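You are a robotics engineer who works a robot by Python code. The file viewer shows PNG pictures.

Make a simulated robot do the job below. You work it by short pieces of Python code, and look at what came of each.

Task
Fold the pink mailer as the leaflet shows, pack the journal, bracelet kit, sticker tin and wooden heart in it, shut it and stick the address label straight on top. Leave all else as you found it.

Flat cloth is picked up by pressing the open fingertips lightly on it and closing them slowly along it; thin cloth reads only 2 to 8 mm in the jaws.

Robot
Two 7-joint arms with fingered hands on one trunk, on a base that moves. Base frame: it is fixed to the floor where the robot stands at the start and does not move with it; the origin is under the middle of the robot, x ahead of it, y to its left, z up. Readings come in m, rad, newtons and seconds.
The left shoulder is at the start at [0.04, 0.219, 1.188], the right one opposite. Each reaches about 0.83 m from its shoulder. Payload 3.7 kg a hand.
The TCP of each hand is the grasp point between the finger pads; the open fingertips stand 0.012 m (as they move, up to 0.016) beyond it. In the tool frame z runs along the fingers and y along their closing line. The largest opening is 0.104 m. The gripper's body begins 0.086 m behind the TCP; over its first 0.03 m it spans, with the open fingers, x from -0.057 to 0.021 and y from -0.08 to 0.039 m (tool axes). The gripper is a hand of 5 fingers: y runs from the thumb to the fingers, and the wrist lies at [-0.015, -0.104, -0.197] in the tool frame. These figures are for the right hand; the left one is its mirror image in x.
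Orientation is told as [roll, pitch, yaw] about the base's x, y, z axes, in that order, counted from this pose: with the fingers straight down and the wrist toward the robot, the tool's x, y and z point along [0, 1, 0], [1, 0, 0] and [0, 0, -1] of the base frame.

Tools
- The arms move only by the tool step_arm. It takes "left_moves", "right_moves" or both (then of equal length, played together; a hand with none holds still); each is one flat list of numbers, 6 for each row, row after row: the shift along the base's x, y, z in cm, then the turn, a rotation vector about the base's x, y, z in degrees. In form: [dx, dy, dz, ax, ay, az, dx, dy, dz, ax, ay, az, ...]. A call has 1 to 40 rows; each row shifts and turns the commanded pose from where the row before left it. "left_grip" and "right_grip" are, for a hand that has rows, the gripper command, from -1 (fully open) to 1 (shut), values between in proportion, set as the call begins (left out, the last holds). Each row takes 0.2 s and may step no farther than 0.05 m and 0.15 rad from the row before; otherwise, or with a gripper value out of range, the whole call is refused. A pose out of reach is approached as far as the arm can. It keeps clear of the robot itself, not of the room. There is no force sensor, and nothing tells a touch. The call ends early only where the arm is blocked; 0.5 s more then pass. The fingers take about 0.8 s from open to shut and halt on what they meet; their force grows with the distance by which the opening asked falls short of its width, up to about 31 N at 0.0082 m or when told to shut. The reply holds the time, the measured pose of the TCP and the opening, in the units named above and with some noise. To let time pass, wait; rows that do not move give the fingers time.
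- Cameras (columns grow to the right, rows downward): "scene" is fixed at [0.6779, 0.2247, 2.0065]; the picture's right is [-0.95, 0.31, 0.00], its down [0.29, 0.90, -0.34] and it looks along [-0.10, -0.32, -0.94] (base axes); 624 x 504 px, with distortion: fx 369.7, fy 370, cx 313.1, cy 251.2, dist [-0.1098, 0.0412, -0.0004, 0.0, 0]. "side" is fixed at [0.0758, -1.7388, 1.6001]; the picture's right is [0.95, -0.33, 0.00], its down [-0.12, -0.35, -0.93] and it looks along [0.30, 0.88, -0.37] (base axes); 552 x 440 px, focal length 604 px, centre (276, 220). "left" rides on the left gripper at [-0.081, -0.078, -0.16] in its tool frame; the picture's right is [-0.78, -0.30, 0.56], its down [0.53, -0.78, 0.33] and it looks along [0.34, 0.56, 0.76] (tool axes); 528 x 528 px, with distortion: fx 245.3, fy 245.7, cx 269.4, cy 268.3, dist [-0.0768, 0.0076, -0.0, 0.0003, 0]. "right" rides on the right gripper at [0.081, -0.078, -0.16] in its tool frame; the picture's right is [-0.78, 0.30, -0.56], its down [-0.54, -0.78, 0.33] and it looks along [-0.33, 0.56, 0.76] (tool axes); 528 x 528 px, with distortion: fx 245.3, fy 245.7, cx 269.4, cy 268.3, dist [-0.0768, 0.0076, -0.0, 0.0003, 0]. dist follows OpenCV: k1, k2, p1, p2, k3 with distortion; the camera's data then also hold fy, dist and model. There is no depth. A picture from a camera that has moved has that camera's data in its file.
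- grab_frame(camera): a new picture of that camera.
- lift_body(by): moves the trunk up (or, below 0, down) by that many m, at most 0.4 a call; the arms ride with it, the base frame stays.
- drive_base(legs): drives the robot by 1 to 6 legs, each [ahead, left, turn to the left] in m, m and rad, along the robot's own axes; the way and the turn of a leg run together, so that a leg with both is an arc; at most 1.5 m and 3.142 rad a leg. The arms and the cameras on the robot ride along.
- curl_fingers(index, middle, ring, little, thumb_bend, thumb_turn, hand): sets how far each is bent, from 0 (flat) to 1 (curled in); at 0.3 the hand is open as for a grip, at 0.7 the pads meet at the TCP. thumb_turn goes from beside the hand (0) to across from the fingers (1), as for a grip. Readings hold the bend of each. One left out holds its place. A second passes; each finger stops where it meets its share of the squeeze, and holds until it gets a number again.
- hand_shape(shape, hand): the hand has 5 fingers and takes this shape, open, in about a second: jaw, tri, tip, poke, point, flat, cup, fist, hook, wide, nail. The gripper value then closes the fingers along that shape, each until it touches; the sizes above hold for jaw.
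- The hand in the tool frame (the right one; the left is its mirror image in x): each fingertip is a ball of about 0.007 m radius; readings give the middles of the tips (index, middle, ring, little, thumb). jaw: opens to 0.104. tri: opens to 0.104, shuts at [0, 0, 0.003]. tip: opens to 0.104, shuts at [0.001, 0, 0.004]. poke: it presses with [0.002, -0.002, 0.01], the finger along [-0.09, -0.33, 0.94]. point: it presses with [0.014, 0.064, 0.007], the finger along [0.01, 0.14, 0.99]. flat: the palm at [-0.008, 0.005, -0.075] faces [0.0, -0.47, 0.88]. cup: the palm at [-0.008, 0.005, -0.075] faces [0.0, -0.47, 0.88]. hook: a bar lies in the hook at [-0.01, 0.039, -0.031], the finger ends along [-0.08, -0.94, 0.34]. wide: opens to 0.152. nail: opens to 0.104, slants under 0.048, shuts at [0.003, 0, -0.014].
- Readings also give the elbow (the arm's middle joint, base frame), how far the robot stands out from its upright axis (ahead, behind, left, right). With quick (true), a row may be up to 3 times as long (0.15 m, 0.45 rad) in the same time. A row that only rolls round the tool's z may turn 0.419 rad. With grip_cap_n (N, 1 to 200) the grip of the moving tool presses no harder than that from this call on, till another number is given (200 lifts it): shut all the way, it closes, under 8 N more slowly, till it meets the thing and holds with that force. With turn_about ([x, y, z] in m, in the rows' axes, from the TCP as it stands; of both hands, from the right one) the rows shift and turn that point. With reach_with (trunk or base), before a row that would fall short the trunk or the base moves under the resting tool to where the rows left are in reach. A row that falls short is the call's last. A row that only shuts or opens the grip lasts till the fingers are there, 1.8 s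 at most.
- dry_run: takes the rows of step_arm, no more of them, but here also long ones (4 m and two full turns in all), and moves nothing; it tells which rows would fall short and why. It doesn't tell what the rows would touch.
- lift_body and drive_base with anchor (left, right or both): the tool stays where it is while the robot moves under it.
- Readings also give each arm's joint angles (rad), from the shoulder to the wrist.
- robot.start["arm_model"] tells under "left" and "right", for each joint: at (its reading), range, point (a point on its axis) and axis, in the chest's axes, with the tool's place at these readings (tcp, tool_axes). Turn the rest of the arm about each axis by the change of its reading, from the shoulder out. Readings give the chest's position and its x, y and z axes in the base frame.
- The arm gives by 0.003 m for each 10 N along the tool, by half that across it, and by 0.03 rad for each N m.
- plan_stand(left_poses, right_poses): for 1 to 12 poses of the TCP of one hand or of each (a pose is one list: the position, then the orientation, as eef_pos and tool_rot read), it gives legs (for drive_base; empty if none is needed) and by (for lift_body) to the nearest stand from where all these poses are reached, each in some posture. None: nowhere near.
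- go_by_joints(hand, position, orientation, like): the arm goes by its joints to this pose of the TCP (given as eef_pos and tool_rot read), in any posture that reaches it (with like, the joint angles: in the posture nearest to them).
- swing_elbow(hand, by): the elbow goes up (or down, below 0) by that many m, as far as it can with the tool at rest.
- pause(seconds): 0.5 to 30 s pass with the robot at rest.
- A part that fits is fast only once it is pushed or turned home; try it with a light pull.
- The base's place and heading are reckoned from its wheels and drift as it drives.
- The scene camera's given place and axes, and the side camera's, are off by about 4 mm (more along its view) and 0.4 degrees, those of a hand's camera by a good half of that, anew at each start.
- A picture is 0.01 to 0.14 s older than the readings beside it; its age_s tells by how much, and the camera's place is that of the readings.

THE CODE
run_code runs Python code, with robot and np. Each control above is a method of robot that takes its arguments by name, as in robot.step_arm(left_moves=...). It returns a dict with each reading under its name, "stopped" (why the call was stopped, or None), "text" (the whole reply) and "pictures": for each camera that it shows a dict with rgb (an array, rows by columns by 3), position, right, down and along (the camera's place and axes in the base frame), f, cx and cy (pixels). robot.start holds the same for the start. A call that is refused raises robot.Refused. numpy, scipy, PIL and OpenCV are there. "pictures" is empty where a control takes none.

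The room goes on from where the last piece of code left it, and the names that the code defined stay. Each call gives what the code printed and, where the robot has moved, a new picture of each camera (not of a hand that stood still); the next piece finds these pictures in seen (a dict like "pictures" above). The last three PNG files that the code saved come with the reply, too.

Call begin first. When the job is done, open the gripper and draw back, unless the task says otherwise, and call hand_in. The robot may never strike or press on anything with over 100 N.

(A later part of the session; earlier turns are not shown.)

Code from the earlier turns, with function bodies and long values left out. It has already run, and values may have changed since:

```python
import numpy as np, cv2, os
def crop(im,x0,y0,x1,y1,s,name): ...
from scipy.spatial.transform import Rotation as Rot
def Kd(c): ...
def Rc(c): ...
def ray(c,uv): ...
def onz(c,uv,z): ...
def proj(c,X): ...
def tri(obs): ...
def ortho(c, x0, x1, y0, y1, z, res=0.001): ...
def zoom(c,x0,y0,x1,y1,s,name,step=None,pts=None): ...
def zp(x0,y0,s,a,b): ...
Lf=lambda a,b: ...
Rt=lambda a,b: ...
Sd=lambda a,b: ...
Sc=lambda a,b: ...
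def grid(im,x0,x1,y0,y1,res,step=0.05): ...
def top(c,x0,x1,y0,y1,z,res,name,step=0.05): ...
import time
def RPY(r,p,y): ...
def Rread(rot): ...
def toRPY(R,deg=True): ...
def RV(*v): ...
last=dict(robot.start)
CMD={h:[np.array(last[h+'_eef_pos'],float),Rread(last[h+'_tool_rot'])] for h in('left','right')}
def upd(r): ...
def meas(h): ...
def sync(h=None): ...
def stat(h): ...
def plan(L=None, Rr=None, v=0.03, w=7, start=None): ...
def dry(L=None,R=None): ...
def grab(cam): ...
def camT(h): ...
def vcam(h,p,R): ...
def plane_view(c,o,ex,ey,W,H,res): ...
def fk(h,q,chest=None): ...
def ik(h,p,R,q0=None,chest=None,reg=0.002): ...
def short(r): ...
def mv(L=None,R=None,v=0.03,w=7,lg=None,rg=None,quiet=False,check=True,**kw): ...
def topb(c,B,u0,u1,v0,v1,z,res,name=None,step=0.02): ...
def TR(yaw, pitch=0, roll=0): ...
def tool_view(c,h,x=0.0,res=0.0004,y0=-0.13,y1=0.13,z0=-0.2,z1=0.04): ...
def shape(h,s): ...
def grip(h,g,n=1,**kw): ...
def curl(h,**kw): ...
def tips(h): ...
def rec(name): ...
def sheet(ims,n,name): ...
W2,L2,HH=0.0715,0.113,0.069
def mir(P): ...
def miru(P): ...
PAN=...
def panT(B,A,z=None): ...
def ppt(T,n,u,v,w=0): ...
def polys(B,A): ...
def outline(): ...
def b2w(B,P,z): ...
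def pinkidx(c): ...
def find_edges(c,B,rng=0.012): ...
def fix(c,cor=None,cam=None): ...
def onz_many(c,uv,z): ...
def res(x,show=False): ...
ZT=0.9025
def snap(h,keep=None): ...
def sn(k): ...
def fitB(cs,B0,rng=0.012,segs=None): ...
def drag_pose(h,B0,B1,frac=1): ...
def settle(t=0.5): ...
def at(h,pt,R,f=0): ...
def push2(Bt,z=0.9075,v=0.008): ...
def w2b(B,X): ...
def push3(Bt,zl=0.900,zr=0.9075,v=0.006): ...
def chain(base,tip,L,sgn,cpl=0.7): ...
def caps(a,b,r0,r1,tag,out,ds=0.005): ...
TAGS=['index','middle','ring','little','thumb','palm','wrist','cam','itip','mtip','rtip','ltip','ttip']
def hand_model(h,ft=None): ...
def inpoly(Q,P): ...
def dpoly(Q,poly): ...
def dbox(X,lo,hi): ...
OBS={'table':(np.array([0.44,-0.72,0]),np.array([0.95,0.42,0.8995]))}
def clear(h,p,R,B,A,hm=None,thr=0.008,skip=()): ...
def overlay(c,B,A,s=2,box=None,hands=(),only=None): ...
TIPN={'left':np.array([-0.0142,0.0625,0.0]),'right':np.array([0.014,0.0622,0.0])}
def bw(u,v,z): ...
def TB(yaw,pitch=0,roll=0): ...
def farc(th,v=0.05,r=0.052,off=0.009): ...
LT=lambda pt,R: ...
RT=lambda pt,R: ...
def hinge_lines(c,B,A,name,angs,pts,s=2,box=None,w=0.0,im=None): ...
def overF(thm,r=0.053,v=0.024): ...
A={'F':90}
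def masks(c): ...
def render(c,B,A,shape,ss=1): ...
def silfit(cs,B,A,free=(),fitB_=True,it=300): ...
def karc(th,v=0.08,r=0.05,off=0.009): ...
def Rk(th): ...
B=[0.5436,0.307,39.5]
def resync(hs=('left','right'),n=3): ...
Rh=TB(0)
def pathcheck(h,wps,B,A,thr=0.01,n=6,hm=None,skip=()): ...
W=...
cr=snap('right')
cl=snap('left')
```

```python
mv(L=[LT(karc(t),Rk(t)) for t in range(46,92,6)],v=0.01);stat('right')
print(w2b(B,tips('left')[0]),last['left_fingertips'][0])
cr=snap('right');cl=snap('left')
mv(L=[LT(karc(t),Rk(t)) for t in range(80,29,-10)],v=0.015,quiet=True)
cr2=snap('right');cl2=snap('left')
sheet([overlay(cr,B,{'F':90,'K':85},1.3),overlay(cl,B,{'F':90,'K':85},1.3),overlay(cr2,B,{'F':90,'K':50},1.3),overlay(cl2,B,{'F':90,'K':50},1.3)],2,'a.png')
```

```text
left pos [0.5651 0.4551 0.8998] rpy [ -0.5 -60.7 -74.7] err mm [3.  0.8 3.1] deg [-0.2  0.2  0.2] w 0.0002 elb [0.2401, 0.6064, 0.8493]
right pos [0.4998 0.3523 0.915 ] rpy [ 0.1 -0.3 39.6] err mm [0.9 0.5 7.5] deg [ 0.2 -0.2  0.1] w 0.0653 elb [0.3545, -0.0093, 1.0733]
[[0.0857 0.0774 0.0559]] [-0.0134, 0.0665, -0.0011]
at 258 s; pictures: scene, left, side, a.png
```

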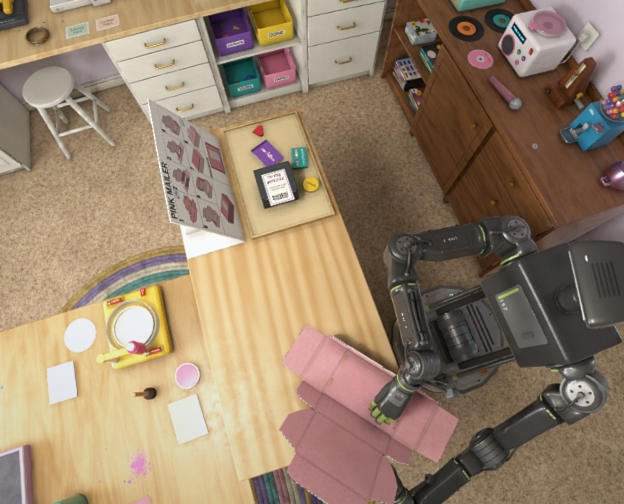

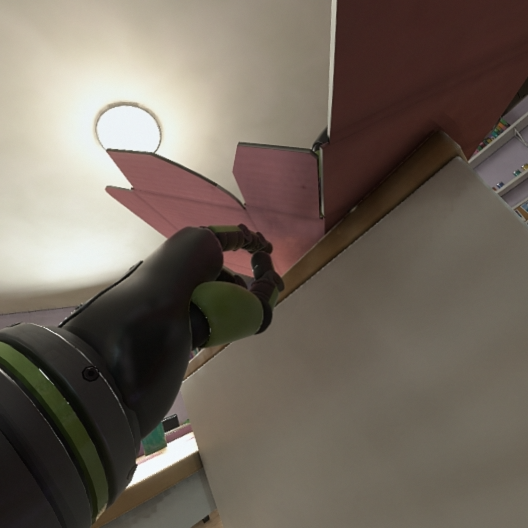

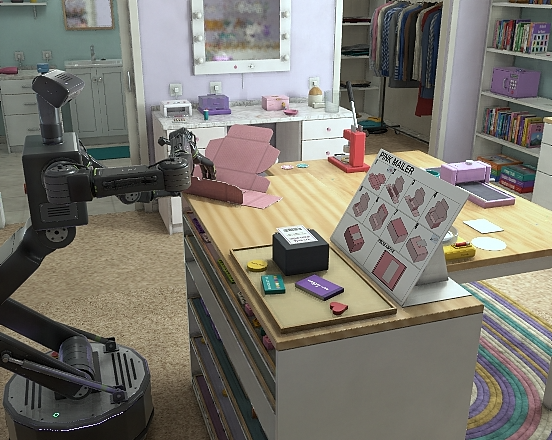

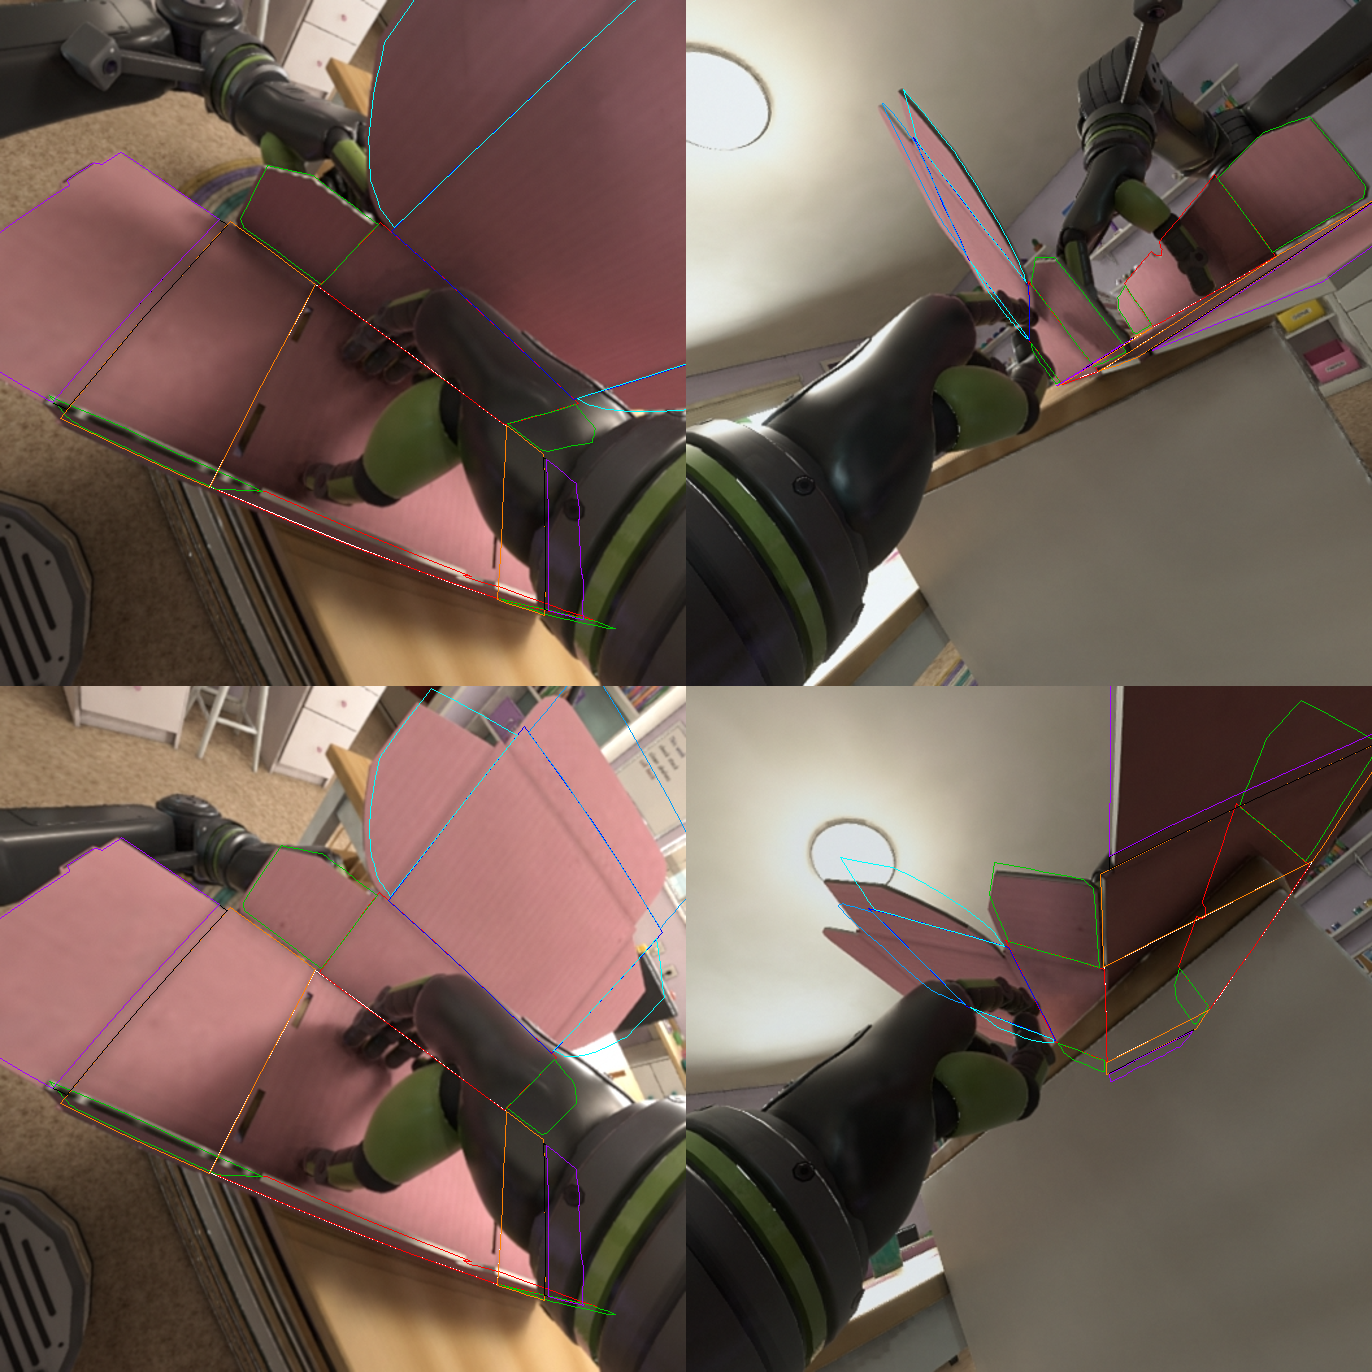

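```python
A={'F':90,'K':45}
p,R=CMD['right'];mv(R=[(p+[0,0,0.02],R),(bw(-0.02,0.06,0.095),R)],quiet=True,v=0.015)
mv(R=(bw(-0.05,0.06,0.095),R),rg=0.3,quiet=True);settle();print(last['right_fingertips'])
hmr=hand_model('right');ft=np.array(last['right_fingertips'])
for pit in(0,-4,-8):
  for u in(-0.028,-0.033):
    R=TB(0,pit);p,_=at('right',bw(u,0.062,0.008),R,ft[1]);print(pit,u,w2b(B,ft@R.T+p)[[0,4]].ravel(),clear('right',p,R,B,{'F':90,'K':131},hmr,skip=['base']))
```

```text
[[0.0066, 0.0253, 0.0035], [-0.011, 0.025, 0.0032], [-0.0274, 0.0258, 0.0009], [-0.0424, 0.0283, -0.0117], [-0.0001, -0.0258, 0.0025]]
0 -0.028 [-0.0277  0.0796  0.0077 -0.0788  0.0729  0.0087] [('F', 'thumb', -0.3), ('F', 'ttip', -0.9), ('lid', 'index', 1.2), ('lid', 'middle', -0.2), ('lid', 'ring', 1.5), ('lid', 'little', 3.6), ('lid', 'palm', -0.2), ('tuck', 'wrist', -1.0), ('table', 'index', 7.8), ('table', 'middle', 6.9), ('table', 'itip', 3.7), ('table', 'mtip', 4.0), ('table', 'rtip', 6.3), ('table', 'ttip', 5.2)]
0 -0.033 [-0.0327  0.0796  0.0077 -0.0838  0.0729  0.0087] [('F', 'thumb', 4.1), ('F', 'ttip', 4.1), ('lid', 'index', 5.0), ('lid', 'middle', 3.6), ('lid', 'ring', 5.3), ('lid', 'little', 7.4), ('lid', 'palm', 3.6), ('tuck', 'wrist', 3.1), ('table', 'index', 7.8), ('table', 'middle', 6.9), ('table', 'itip', 3.7), ('table', 'mtip', 4.0), ('table', 'rtip', 6.3), ('table', 'ttip', 6.9)]
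-4 -0.028 [-0.0277  0.0796  0.0077 -0.0787  0.0729  0.0052] [('F', 'thumb', 2.2), ('F', 'ttip', -1.0), ('lid', 'index', 5.2), ('lid', 'middle', 3.8), ('lid', 'ring', 5.8), ('lid', 'palm', 4.6), ('table', 'index', 7.9), ('table', 'middle', 7.2), ('table', 'itip', 3.7), ('table', 'mtip', 4.0), ('table', 'rtip', 6.4), ('table', 'ttip', 1.9)]
-4 -0.033 [-0.0327  0.0796  0.0077 -0.0837  0.0729  0.0052] [('F', 'thumb', 7.1), ('F', 'ttip', 4.0), ('lid', 'middle', 7.6), ('table', 'index', 7.9), ('table', 'middle', 7.2), ('table', 'itip', 3.7), ('table', 'mtip', 4.0), ('table', 'rtip', 6.4), ('table', 'ttip', 4.0)]
-8 -0.028 [-0.0277  0.0796  0.0077 -0.0784  0.0729  0.0016] [('F', 'thumb', 2.7), ('F', 'ttip', -1.3), ('table', 'index', 8.0), ('table', 'middle', 7.4), ('table', 'thumb', 4.8), ('table', 'itip', 3.7), ('table', 'mtip', 4.0), ('table', 'rtip', 6.4), ('table', 'ttip', -1.3)]
-8 -0.033 [-0.0327  0.0796  0.0077 -0.0834  0.0729  0.0016] [('F', 'thumb', 7.7), ('F', 'ttip', 3.7), ('table', 'index', 8.0), ('table', 'middle', 7.4), ('table', 'thumb', 7.3), ('table', 'itip', 3.7), ('table', 'mtip', 4.0), ('table', 'rtip', 6.4), ('table', 'ttip', 1.5)]
at 262 s; pictures: scene, right, side
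```

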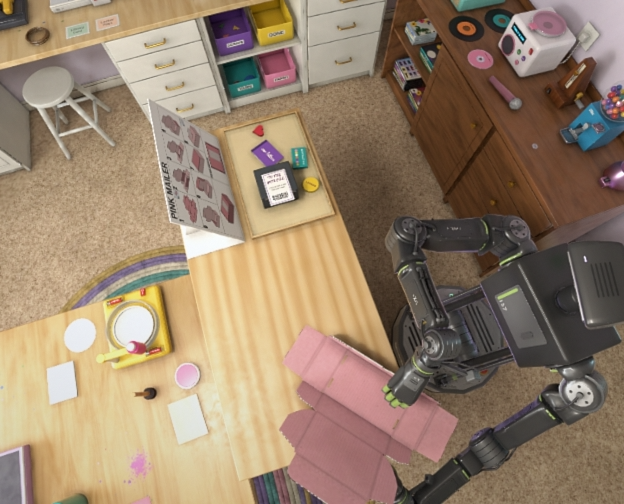

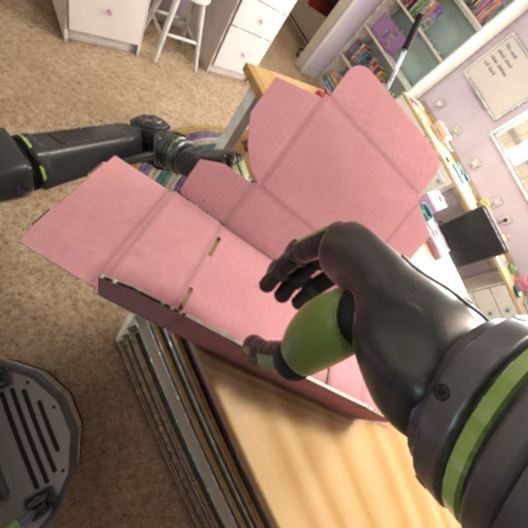

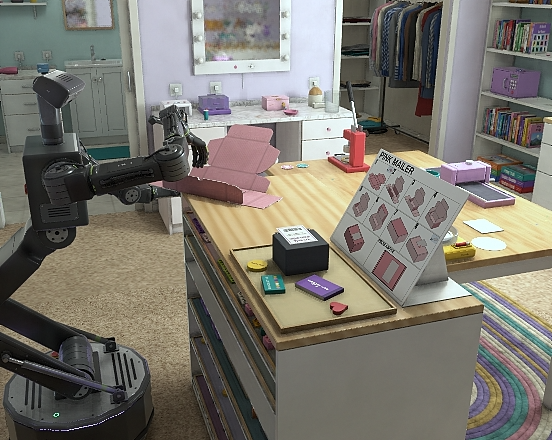

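```python
Rh=TB(0,-4)
mv(R=at('right',bw(-0.039,0.068,0.08),Rh,ft[1]),quiet=True)
mv(R=at('right',bw(-0.035,0.068,0.02),Rh,ft[1]),quiet=True,v=0.015)
mv(R=at('right',bw(-0.032,0.068,0.002),Rh,ft[1]),v=0.005);print(w2b(B,tips('right')))
def overK(thm):
    mv(L=[LT(karc(t,0.078),Rk(t)) for t in np.linspace(35,thm,16)],v=0.01);stat('right')
    print(w2b(B,tips('left')[0]),last['left_fingertips'][0],w2b(B,tips('right'))[[1,4]])
    cl=snap('left');sd=snap('side')
    mv(L=[LT(karc(t,0.078),Rk(t)) for t in np.linspace(thm,62,8)],v=0.015,quiet=True)
    cl2=snap('left');sd2=snap('side')
    E2=[(.145,.11),(.20,.16),(.25,.16),(.272,.102),(.333,.091)]
    sheet([hinge_lines(cl,B,{},'K',range(110,141,10),E2,2,(100,0,450,350)),hinge_lines(cl2,B,{},'K',range(75,96,5),E2,2,(100,0,450,350)),overlay(sd,B,{'F':90,'K':thm},5,(140,90,280,220)),overlay(sd2,B,{'F':90,'K':85},5,(140,90,280,220))],2,'a.png')
overK(128)
```

```text
right pos [0.4495 0.3325 0.9111] rpy [ 0.1 -4.8 39.6] err mm [0.3 0.9 5.2] deg [ 0.6 -0.6  0.2] w 0.0372 elb [0.3484, -0.0446, 1.0667]
[[-0.0332  0.0857  0.0077]
 [-0.0318  0.0687  0.0073]
 [-0.0305  0.0522  0.0098]
 [-0.0291  0.0372  0.0225]
 [-0.0836  0.0791  0.0034]]
left pos [0.5394 0.4405 0.8992] rpy [ -0.7 -50.  -78.6] err mm [1.7 0.7 0.5] deg [-0.2  0.4  0.6] w 0.0 elb [0.2335, 0.6232, 0.8608]
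right pos [0.4495 0.3329 0.9109] rpy [ 0.2 -4.9 39.6] err mm [0.3 1.3 5. ] deg [ 0.7 -0.6  0.1] w 0.037 elb [0.3464, -0.0458, 1.068]
[[0.0487 0.0757 0.0487]] [-0.015, 0.0668, -0.001] [[-0.0329  0.0695  0.0076]
 [-0.0812  0.0797  0.0026]]
at 271 s; pictures: scene, right, left, side, a.png
```

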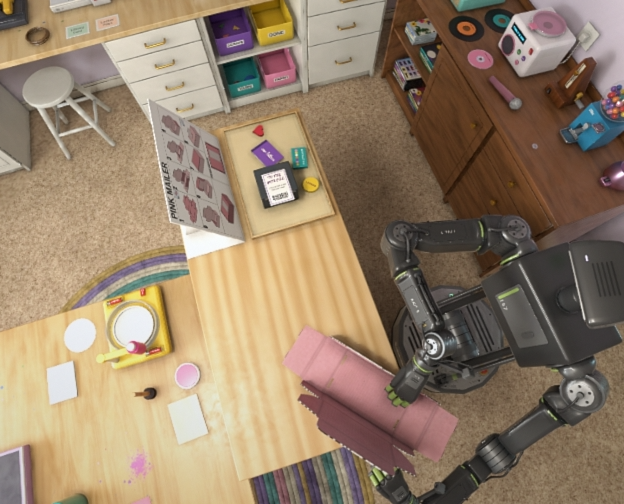

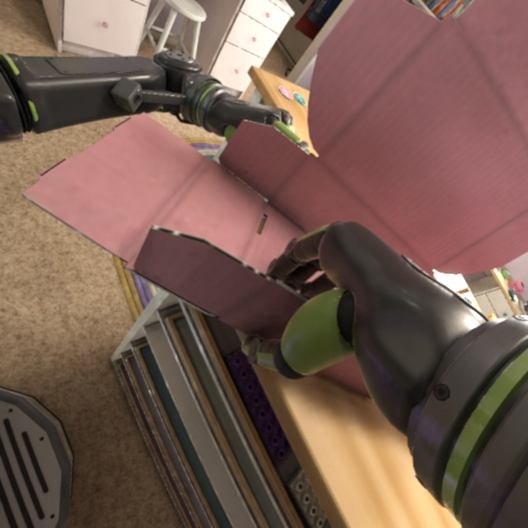

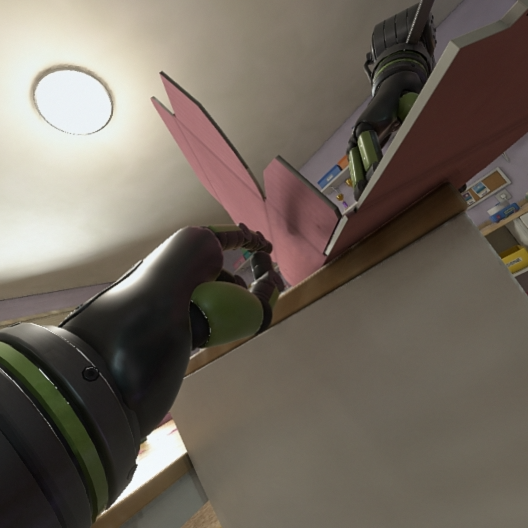

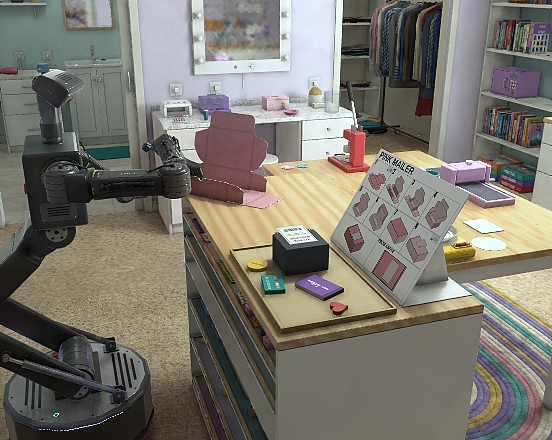

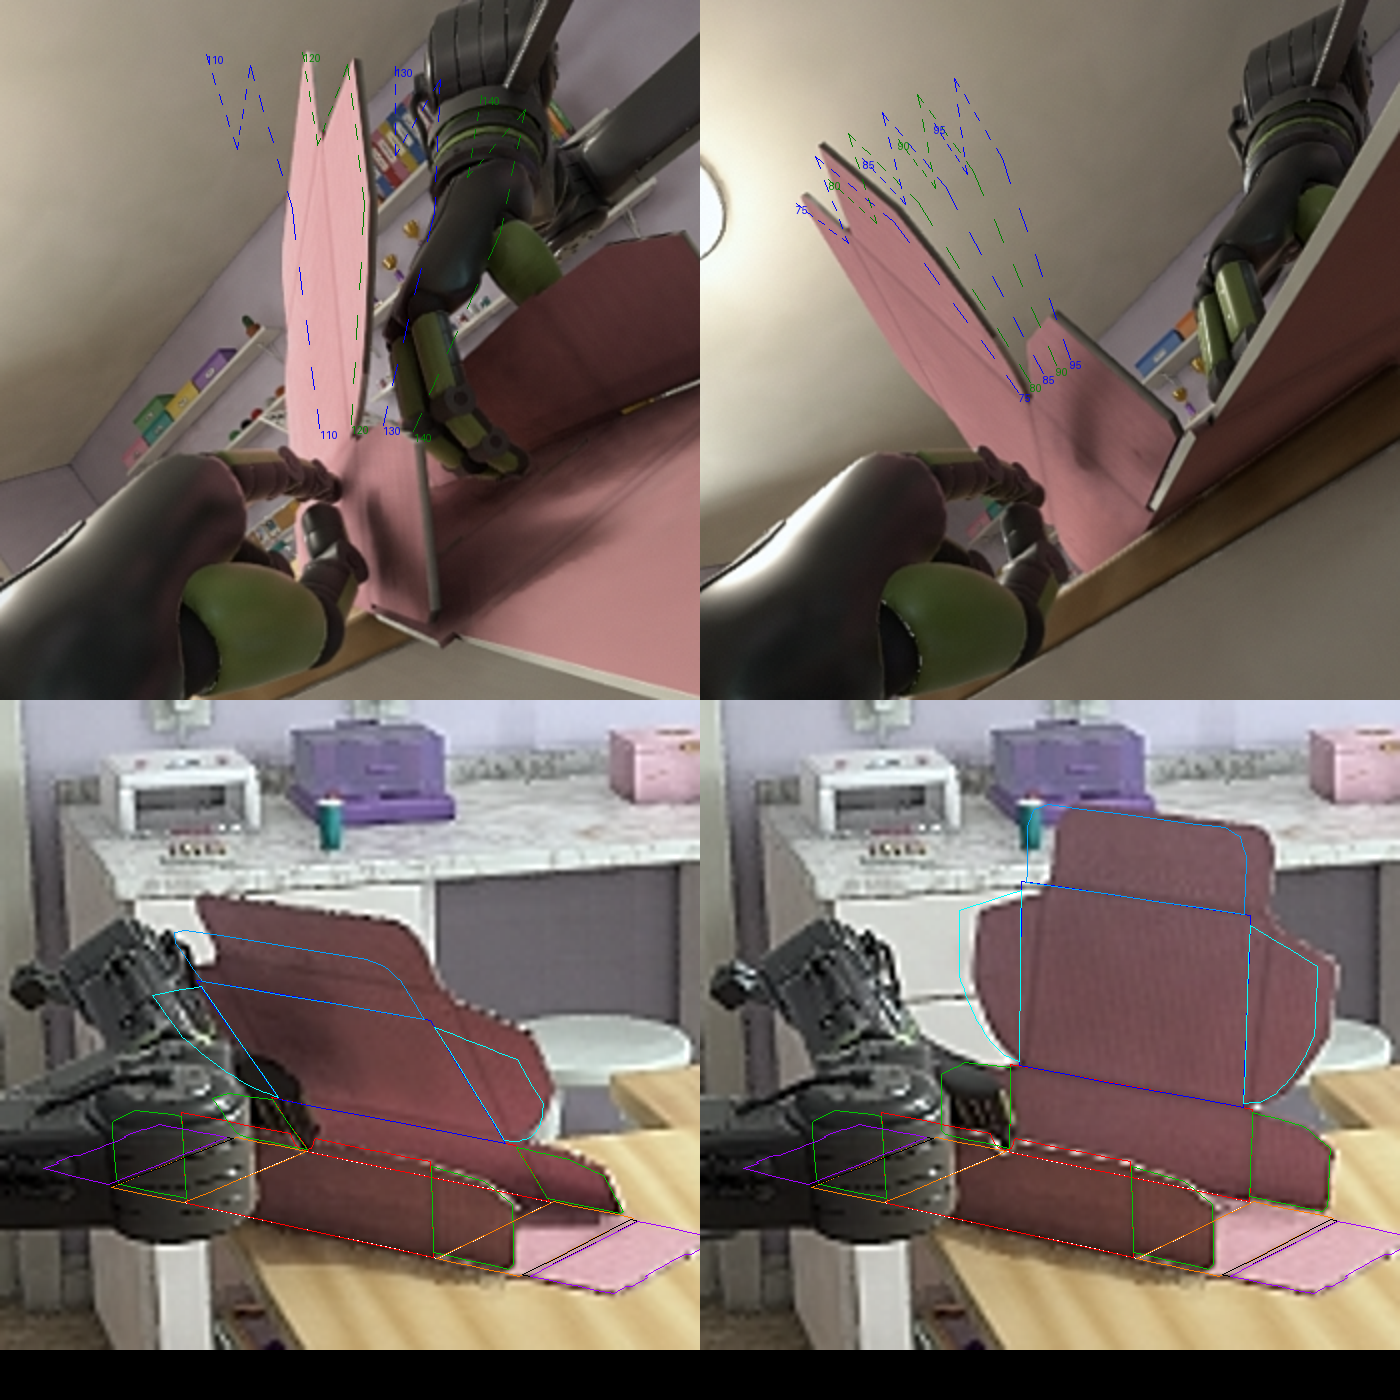

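```python
overK(138)
```

```text
left pos [0.5339 0.4385 0.8969] rpy [ -0.9 -48.1 -79.4] err mm [1.7 2.  1.7] deg [-0.2  0.6  0.4] w 0.0001 elb [0.2335, 0.6274, 0.8614]
right pos [0.4495 0.3327 0.9123] rpy [ 0.2 -4.9 39.6] err mm [0.3 1.1 6.4] deg [ 0.7 -0.6  0.1] w 0.0352 elb [0.3464, -0.0458, 1.068]
[[0.0442 0.0764 0.0422]] [-0.0129, 0.0641, 0.0001] [[-0.033   0.0693  0.009 ]
 [-0.0814  0.0796  0.004 ]]
at 276 s; pictures: scene, left, side, a.png
```

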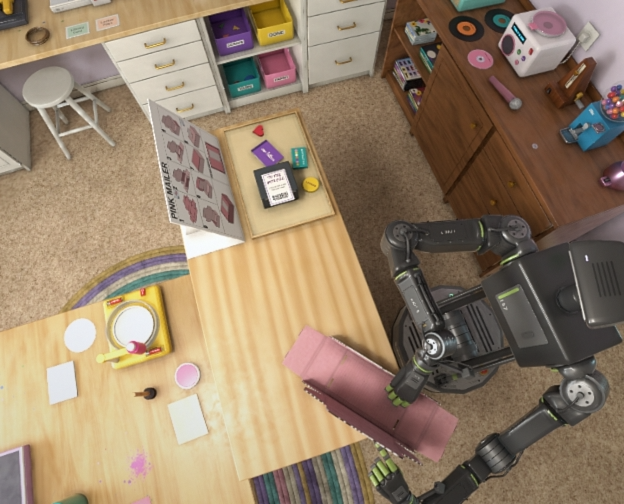

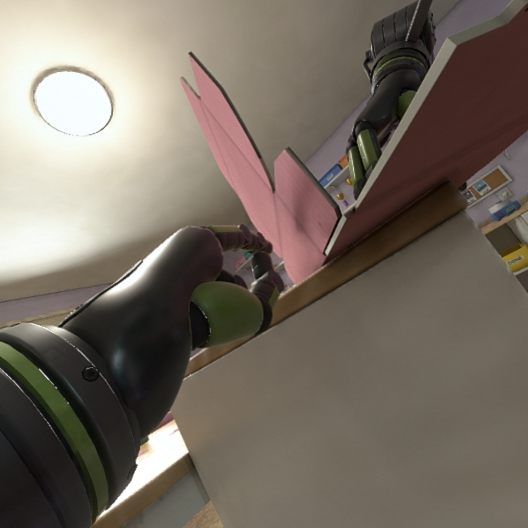

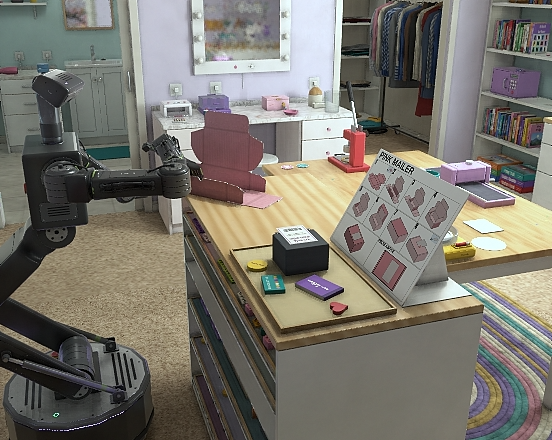

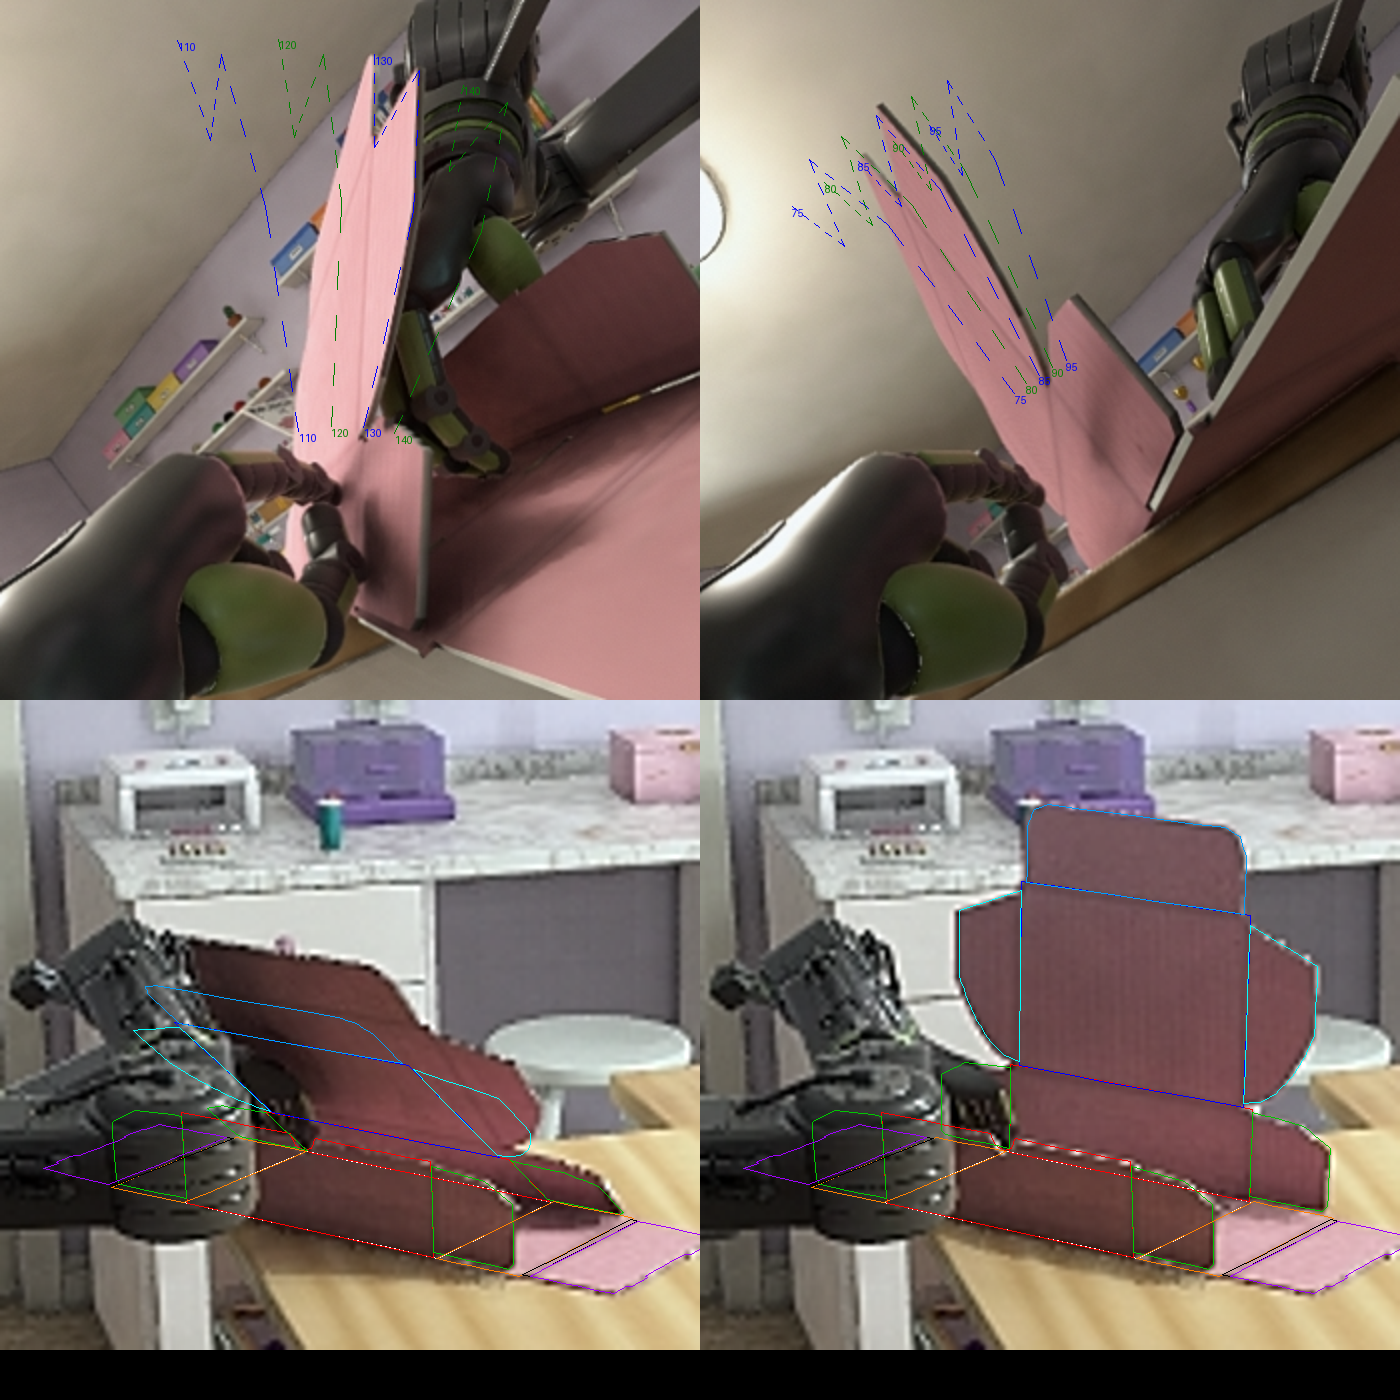

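```python
A={'F':90,'K':87}
def world_spheres(h,p=None,R=None,hm=None):
    hm=hand_model(h) if hm is None else hm
    if p is None: p,R=meas(h)
    return np.c_[hm[:,:3]@R.T+p,hm[:,3]]
def minclear(hm,p,R,T,target=(),other=None,free=(8,),soft=(0,)):
    X=hm[:,:3]@R.T+p;isfree=np.isin(hm[:,4],free);issoft=np.isin(hm[:,4],soft);best=(1,None)
    for n in PAN:
        Q=(X-T[n][:3,3])@T[n][:3,:3];near=np.abs(Q[:,2])-hm[:,3]<0.03
        if n in target: near&=~isfree
        if not near.any(): continue
        d=dpoly(Q[near],PAN[n][3])-0.0015-hm[near,3]
        if n in target: d=d+0.008*issoft[near]
        i=d.argmin()
        if d[i]<best[0]: best=(d[i],n+':'+TAGS[int(hm[near][i,4])])
    for n,(lo,hi) in OBS.items():
        d=dbox(X,lo,hi)-hm[:,3];i=d.argmin()
        if d[i]<best[0]: best=(d[i],n+':'+TAGS[int(hm[i,4])])
    if other is not None:
        d=np.linalg.norm(X[::2,None]-other[None,::2,:3],axis=2)-hm[::2,3:4]-other[None,::2,3]-0.01
        if d.min()<best[0]: best=(d.min(),'otherhand')
    return best
def wrist_ok(h,p,R,dmax=0.595):
    w=p+R@np.array([0.015 if h=='left' else -0.015,-0.104,-0.197]);sh=np.array(last['chest position'])+np.array(last['chest axes']).T@np.array([0.0376,0.219 if h=='left' else -0.219,0])
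    return 0.27<np.linalg.norm(w-sh)<dmax
def search(h,states,yaws,pitches,rolls,target,other=None,tip=None,hm=None,top=6,**kw):
    hm=hand_model(h) if hm is None else hm;tip=TIPN[h] if tip is None else tip;Ts=[panT(B,a,ZT-0.0012) for _,a in states];out=[]
    for y in yaws:
        for pt in pitches:
            for ro in rolls:
                R=TB(y,pt,ro);ps=[np.array(x)-R@tip for x,_ in states]
                if not all(wrist_ok(h,p,R) for p in ps): continue
                w=(1,None)
                for p,T in zip(ps,Ts):
                    c=minclear(hm,p,R,T,target,other,**kw)
                    if c[0]<w[0]: w=c
                    if w[0]<-0.004: break
                out.append((round(w[0]*1000,1),y,pt,ro,w[1]))
    out.sort(key=lambda x:-x[0])
    for o in out[:top]: print(o)
    return out
def earpt(n,phi,r=0.052,z=0.036,off=0.009,A_=None):
    T=panT(B,{**(A_ or A),n:phi},ZT-0.0012);su=1 if n[1]=='K' else -1;sv=1 if n[2]=='L' else -1
    return ppt(T,n,su*(W2+z),sv*(0.110+r),-off)
oth=world_spheres('right')
t0=time.time()
for phis in([-10,10,35],[35,60,90],[90,112,134]):
    print(phis);search('left',[(earpt('eKL',f),{**A,'eKL':max(f,0)}) for f in phis],range(-120,-29,15),[-40,-25,-10,5],[-20,0,20],['eKL'],oth)
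print(time.time()-t0)
```

```text
[-10, 10, 35]
(np.float64(11.5), -120, -25, -20, 'eKL:index')
(np.float64(11.4), -105, -40, -20, 'eKL:index')
(np.float64(11.1), -105, -25, -20, 'eKL:index')
(np.float64(11.0), -120, -40, 0, 'eKL:index')
(np.float64(10.9), -120, -10, -20, 'eKL:index')
(np.float64(10.7), -105, -10, -20, 'eKL:index')
[35, 60, 90]
(np.float64(11.7), -120, -40, 0, 'eKL:index')
(np.float64(11.5), -105, -40, 0, 'eKL:index')
(np.float64(11.4), -90, -25, -20, 'eKL:index')
(np.float64(11.2), -120, -40, 20, 'eKL:index')
(np.float64(10.9), -75, -25, -20, 'eKL:index')
(np.float64(10.8), -120, -40, -20, 'eKL:index')
[90, 112, 134]
(np.float64(12.1), -90, -40, 20, 'eKL:index')
(np.float64(11.8), -75, -40, 0, 'eKL:index')
(np.float64(11.5), -105, -40, 20, 'eKL:index')
(np.float64(11.5), -90, -25, 20, 'eKL:index')
(np.float64(11.2), -75, -25, 0, 'eKL:index')
(np.float64(11.1), -90, -40, 0, 'eKL:index')
2.971724033355713
at 276 s; pictures: none, as the robot has not moved
```

```python
def lerpR(x,xs,angs): 
    a=np.array(angs,float);return TB(*[np.interp(x,xs,a[:,i]) for i in range(3)])
def statecheck(h,poses,states,target,other=None,hm=None,**kw):
    hm=hand_model(h) if hm is None else hm
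    print([ (round(c[0]*1000),c[1]) for c in [minclear(hm,p,R,panT(B,a,ZT-0.0012),target,other,**kw) for (p,R),a in zip(poses,states)]])
Re=lambda f:lerpR(f,[0,60,130],[(-108,-38,-5),(-103,-38,0),(-85,-35,5)])
W=[LT(bw(0.11,0.16,0.04),TB(-110,-60)),LT(earpt('eKL',-20),Re(0))]
pathcheck('left',W,B,A)
fs=np.linspace(-10,132,18);P=[LT(earpt('eKL',f),Re(f)) for f in fs]
statecheck('left',P,[{**A,'eKL':max(f,0)} for f in fs],['eKL'],oth)
mv(L=W);mv(L=P,v=0.01);print(w2b(B,tips('left')[0]),last['left_fingertips'][0])
c1=snap('right')
mv(L=[LT(earpt('eKL',f),Re(f)) for f in(110,90,70)],v=0.012,quiet=True)
c2=snap('right');cl=snap('left')
E3=[(0.1375,.112),(0.1345,.154),(0.122,.177),(0.079,.177)]
sheet([hinge_lines(c1,B,A,'eKL',range(110,141,10),E3,3,(130,60,360,290)),hinge_lines(c2,B,A,'eKL',range(70,101,10),E3,3,(130,60,360,290)),overlay(cl,B,{**A,'eKL':90},1.3)],2,'a.png')
```

```text
left near: {}
[(19, 'eKL:index'), (12, 'eKL:index'), (10, 'eKL:index'), (11, 'eKL:index'), (11, 'eKL:index'), (11, 'eKL:index'), (12, 'eKL:index'), (12, 'eKL:index'), (12, 'eKL:index'), (12, 'eKL:index'), (12, 'eKL:index'), (12, 'eKL:index'), (12, 'eKL:index'), (12, 'eKL:index'), (12, 'eKL:index'), (12, 'eKL:index'), (12, 'eKL:index'), (12, 'eKL:index')]
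left pos [0.5179 0.5394 0.8959] rpy [ -5.4 -37.8 -68.2] err mm [ 1.2 -1.5 -0.5] deg [0.1 0.4 0. ] w 0.0001 elb [0.2016, 0.6836, 0.885]
left pos [0.4872 0.4341 0.9054] rpy [  4.8 -35.  -45.3] err mm [-0.2 -1.3  0.6] deg [-0.1  0.1  0. ] w 0.0001 elb [0.1333, 0.6881, 0.8404]
[[0.0277 0.0813 0.0375]] [-0.0144, 0.0621, 0.0001]
at 285 s; pictures: scene, left, side, a.png
```

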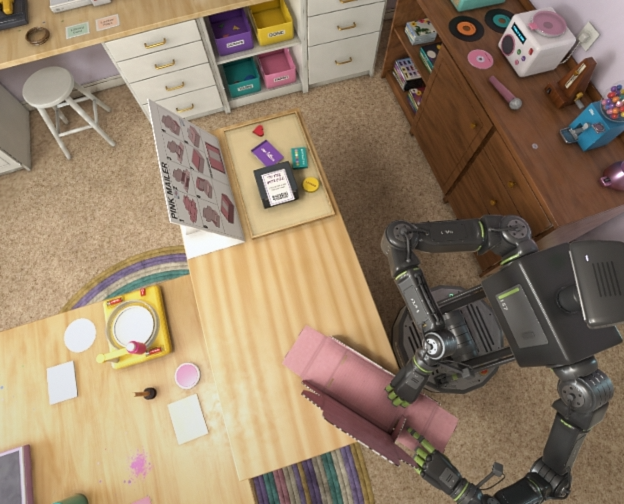

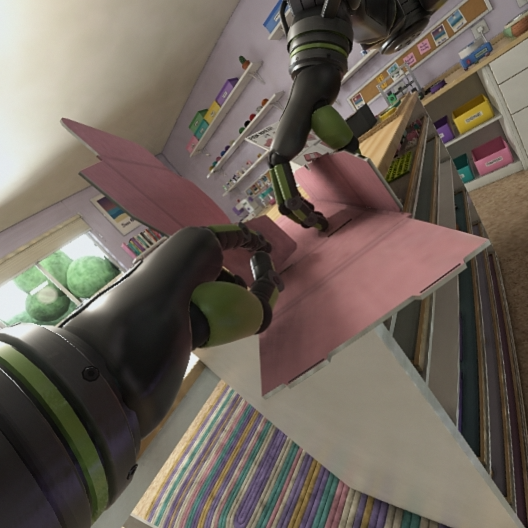

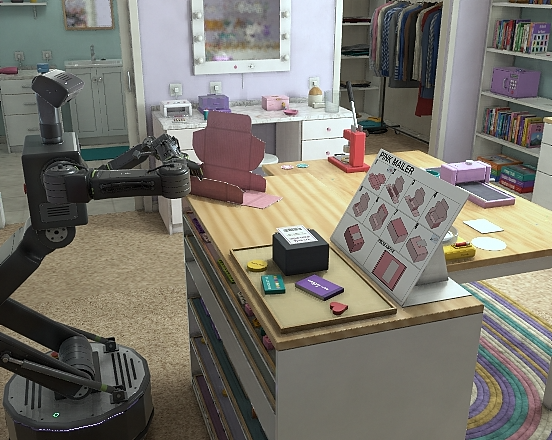

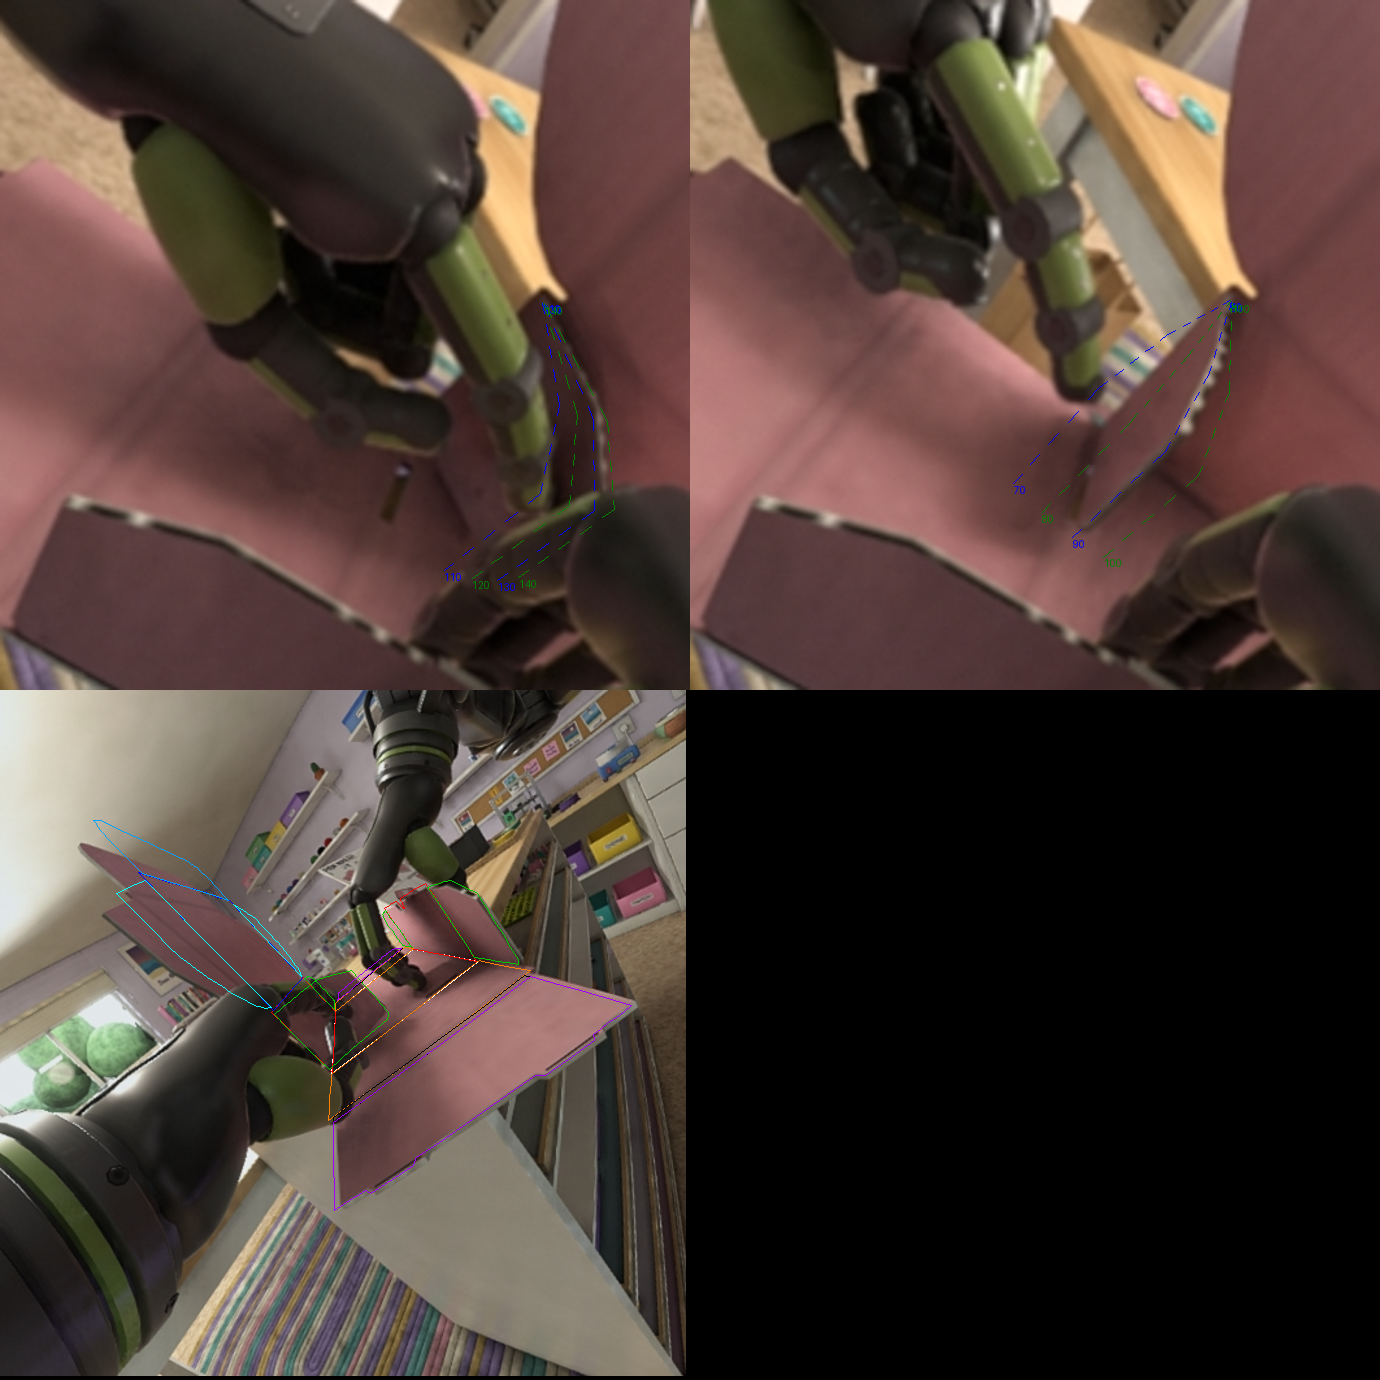

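```python
A['eKL']=90
mv(L=LT(bw(0.02,0.20,0.07),Re(70)),quiet=True)
sd=snap('side');cl=snap('left');cs=snap('scene');cr=snap('right')
E2=[(.145,.11),(.20,.16),(.25,.16),(.272,.102),(.333,.091)]
sheet([hinge_lines(cl,B,A,'K',range(75,96,5),E2,2,(0,50,350,400)),hinge_lines(cs,B,A,'K',range(75,96,5),[(.338,-.08),(.338,.08)],4,(280,320,455,495)),overlay(sd,B,{**A,'K':82},5,(140,90,280,220)),hinge_lines(cr,B,A,'F',range(80,101,5),[(-.1405,0.02),(-.1405,.11),(-.1345,.154),(-.122,.177),(-.079,.177)],3,(100,170,330,400))],2,'a.png')
```

```text
at 286 s; pictures: scene, left, side, a.png
```

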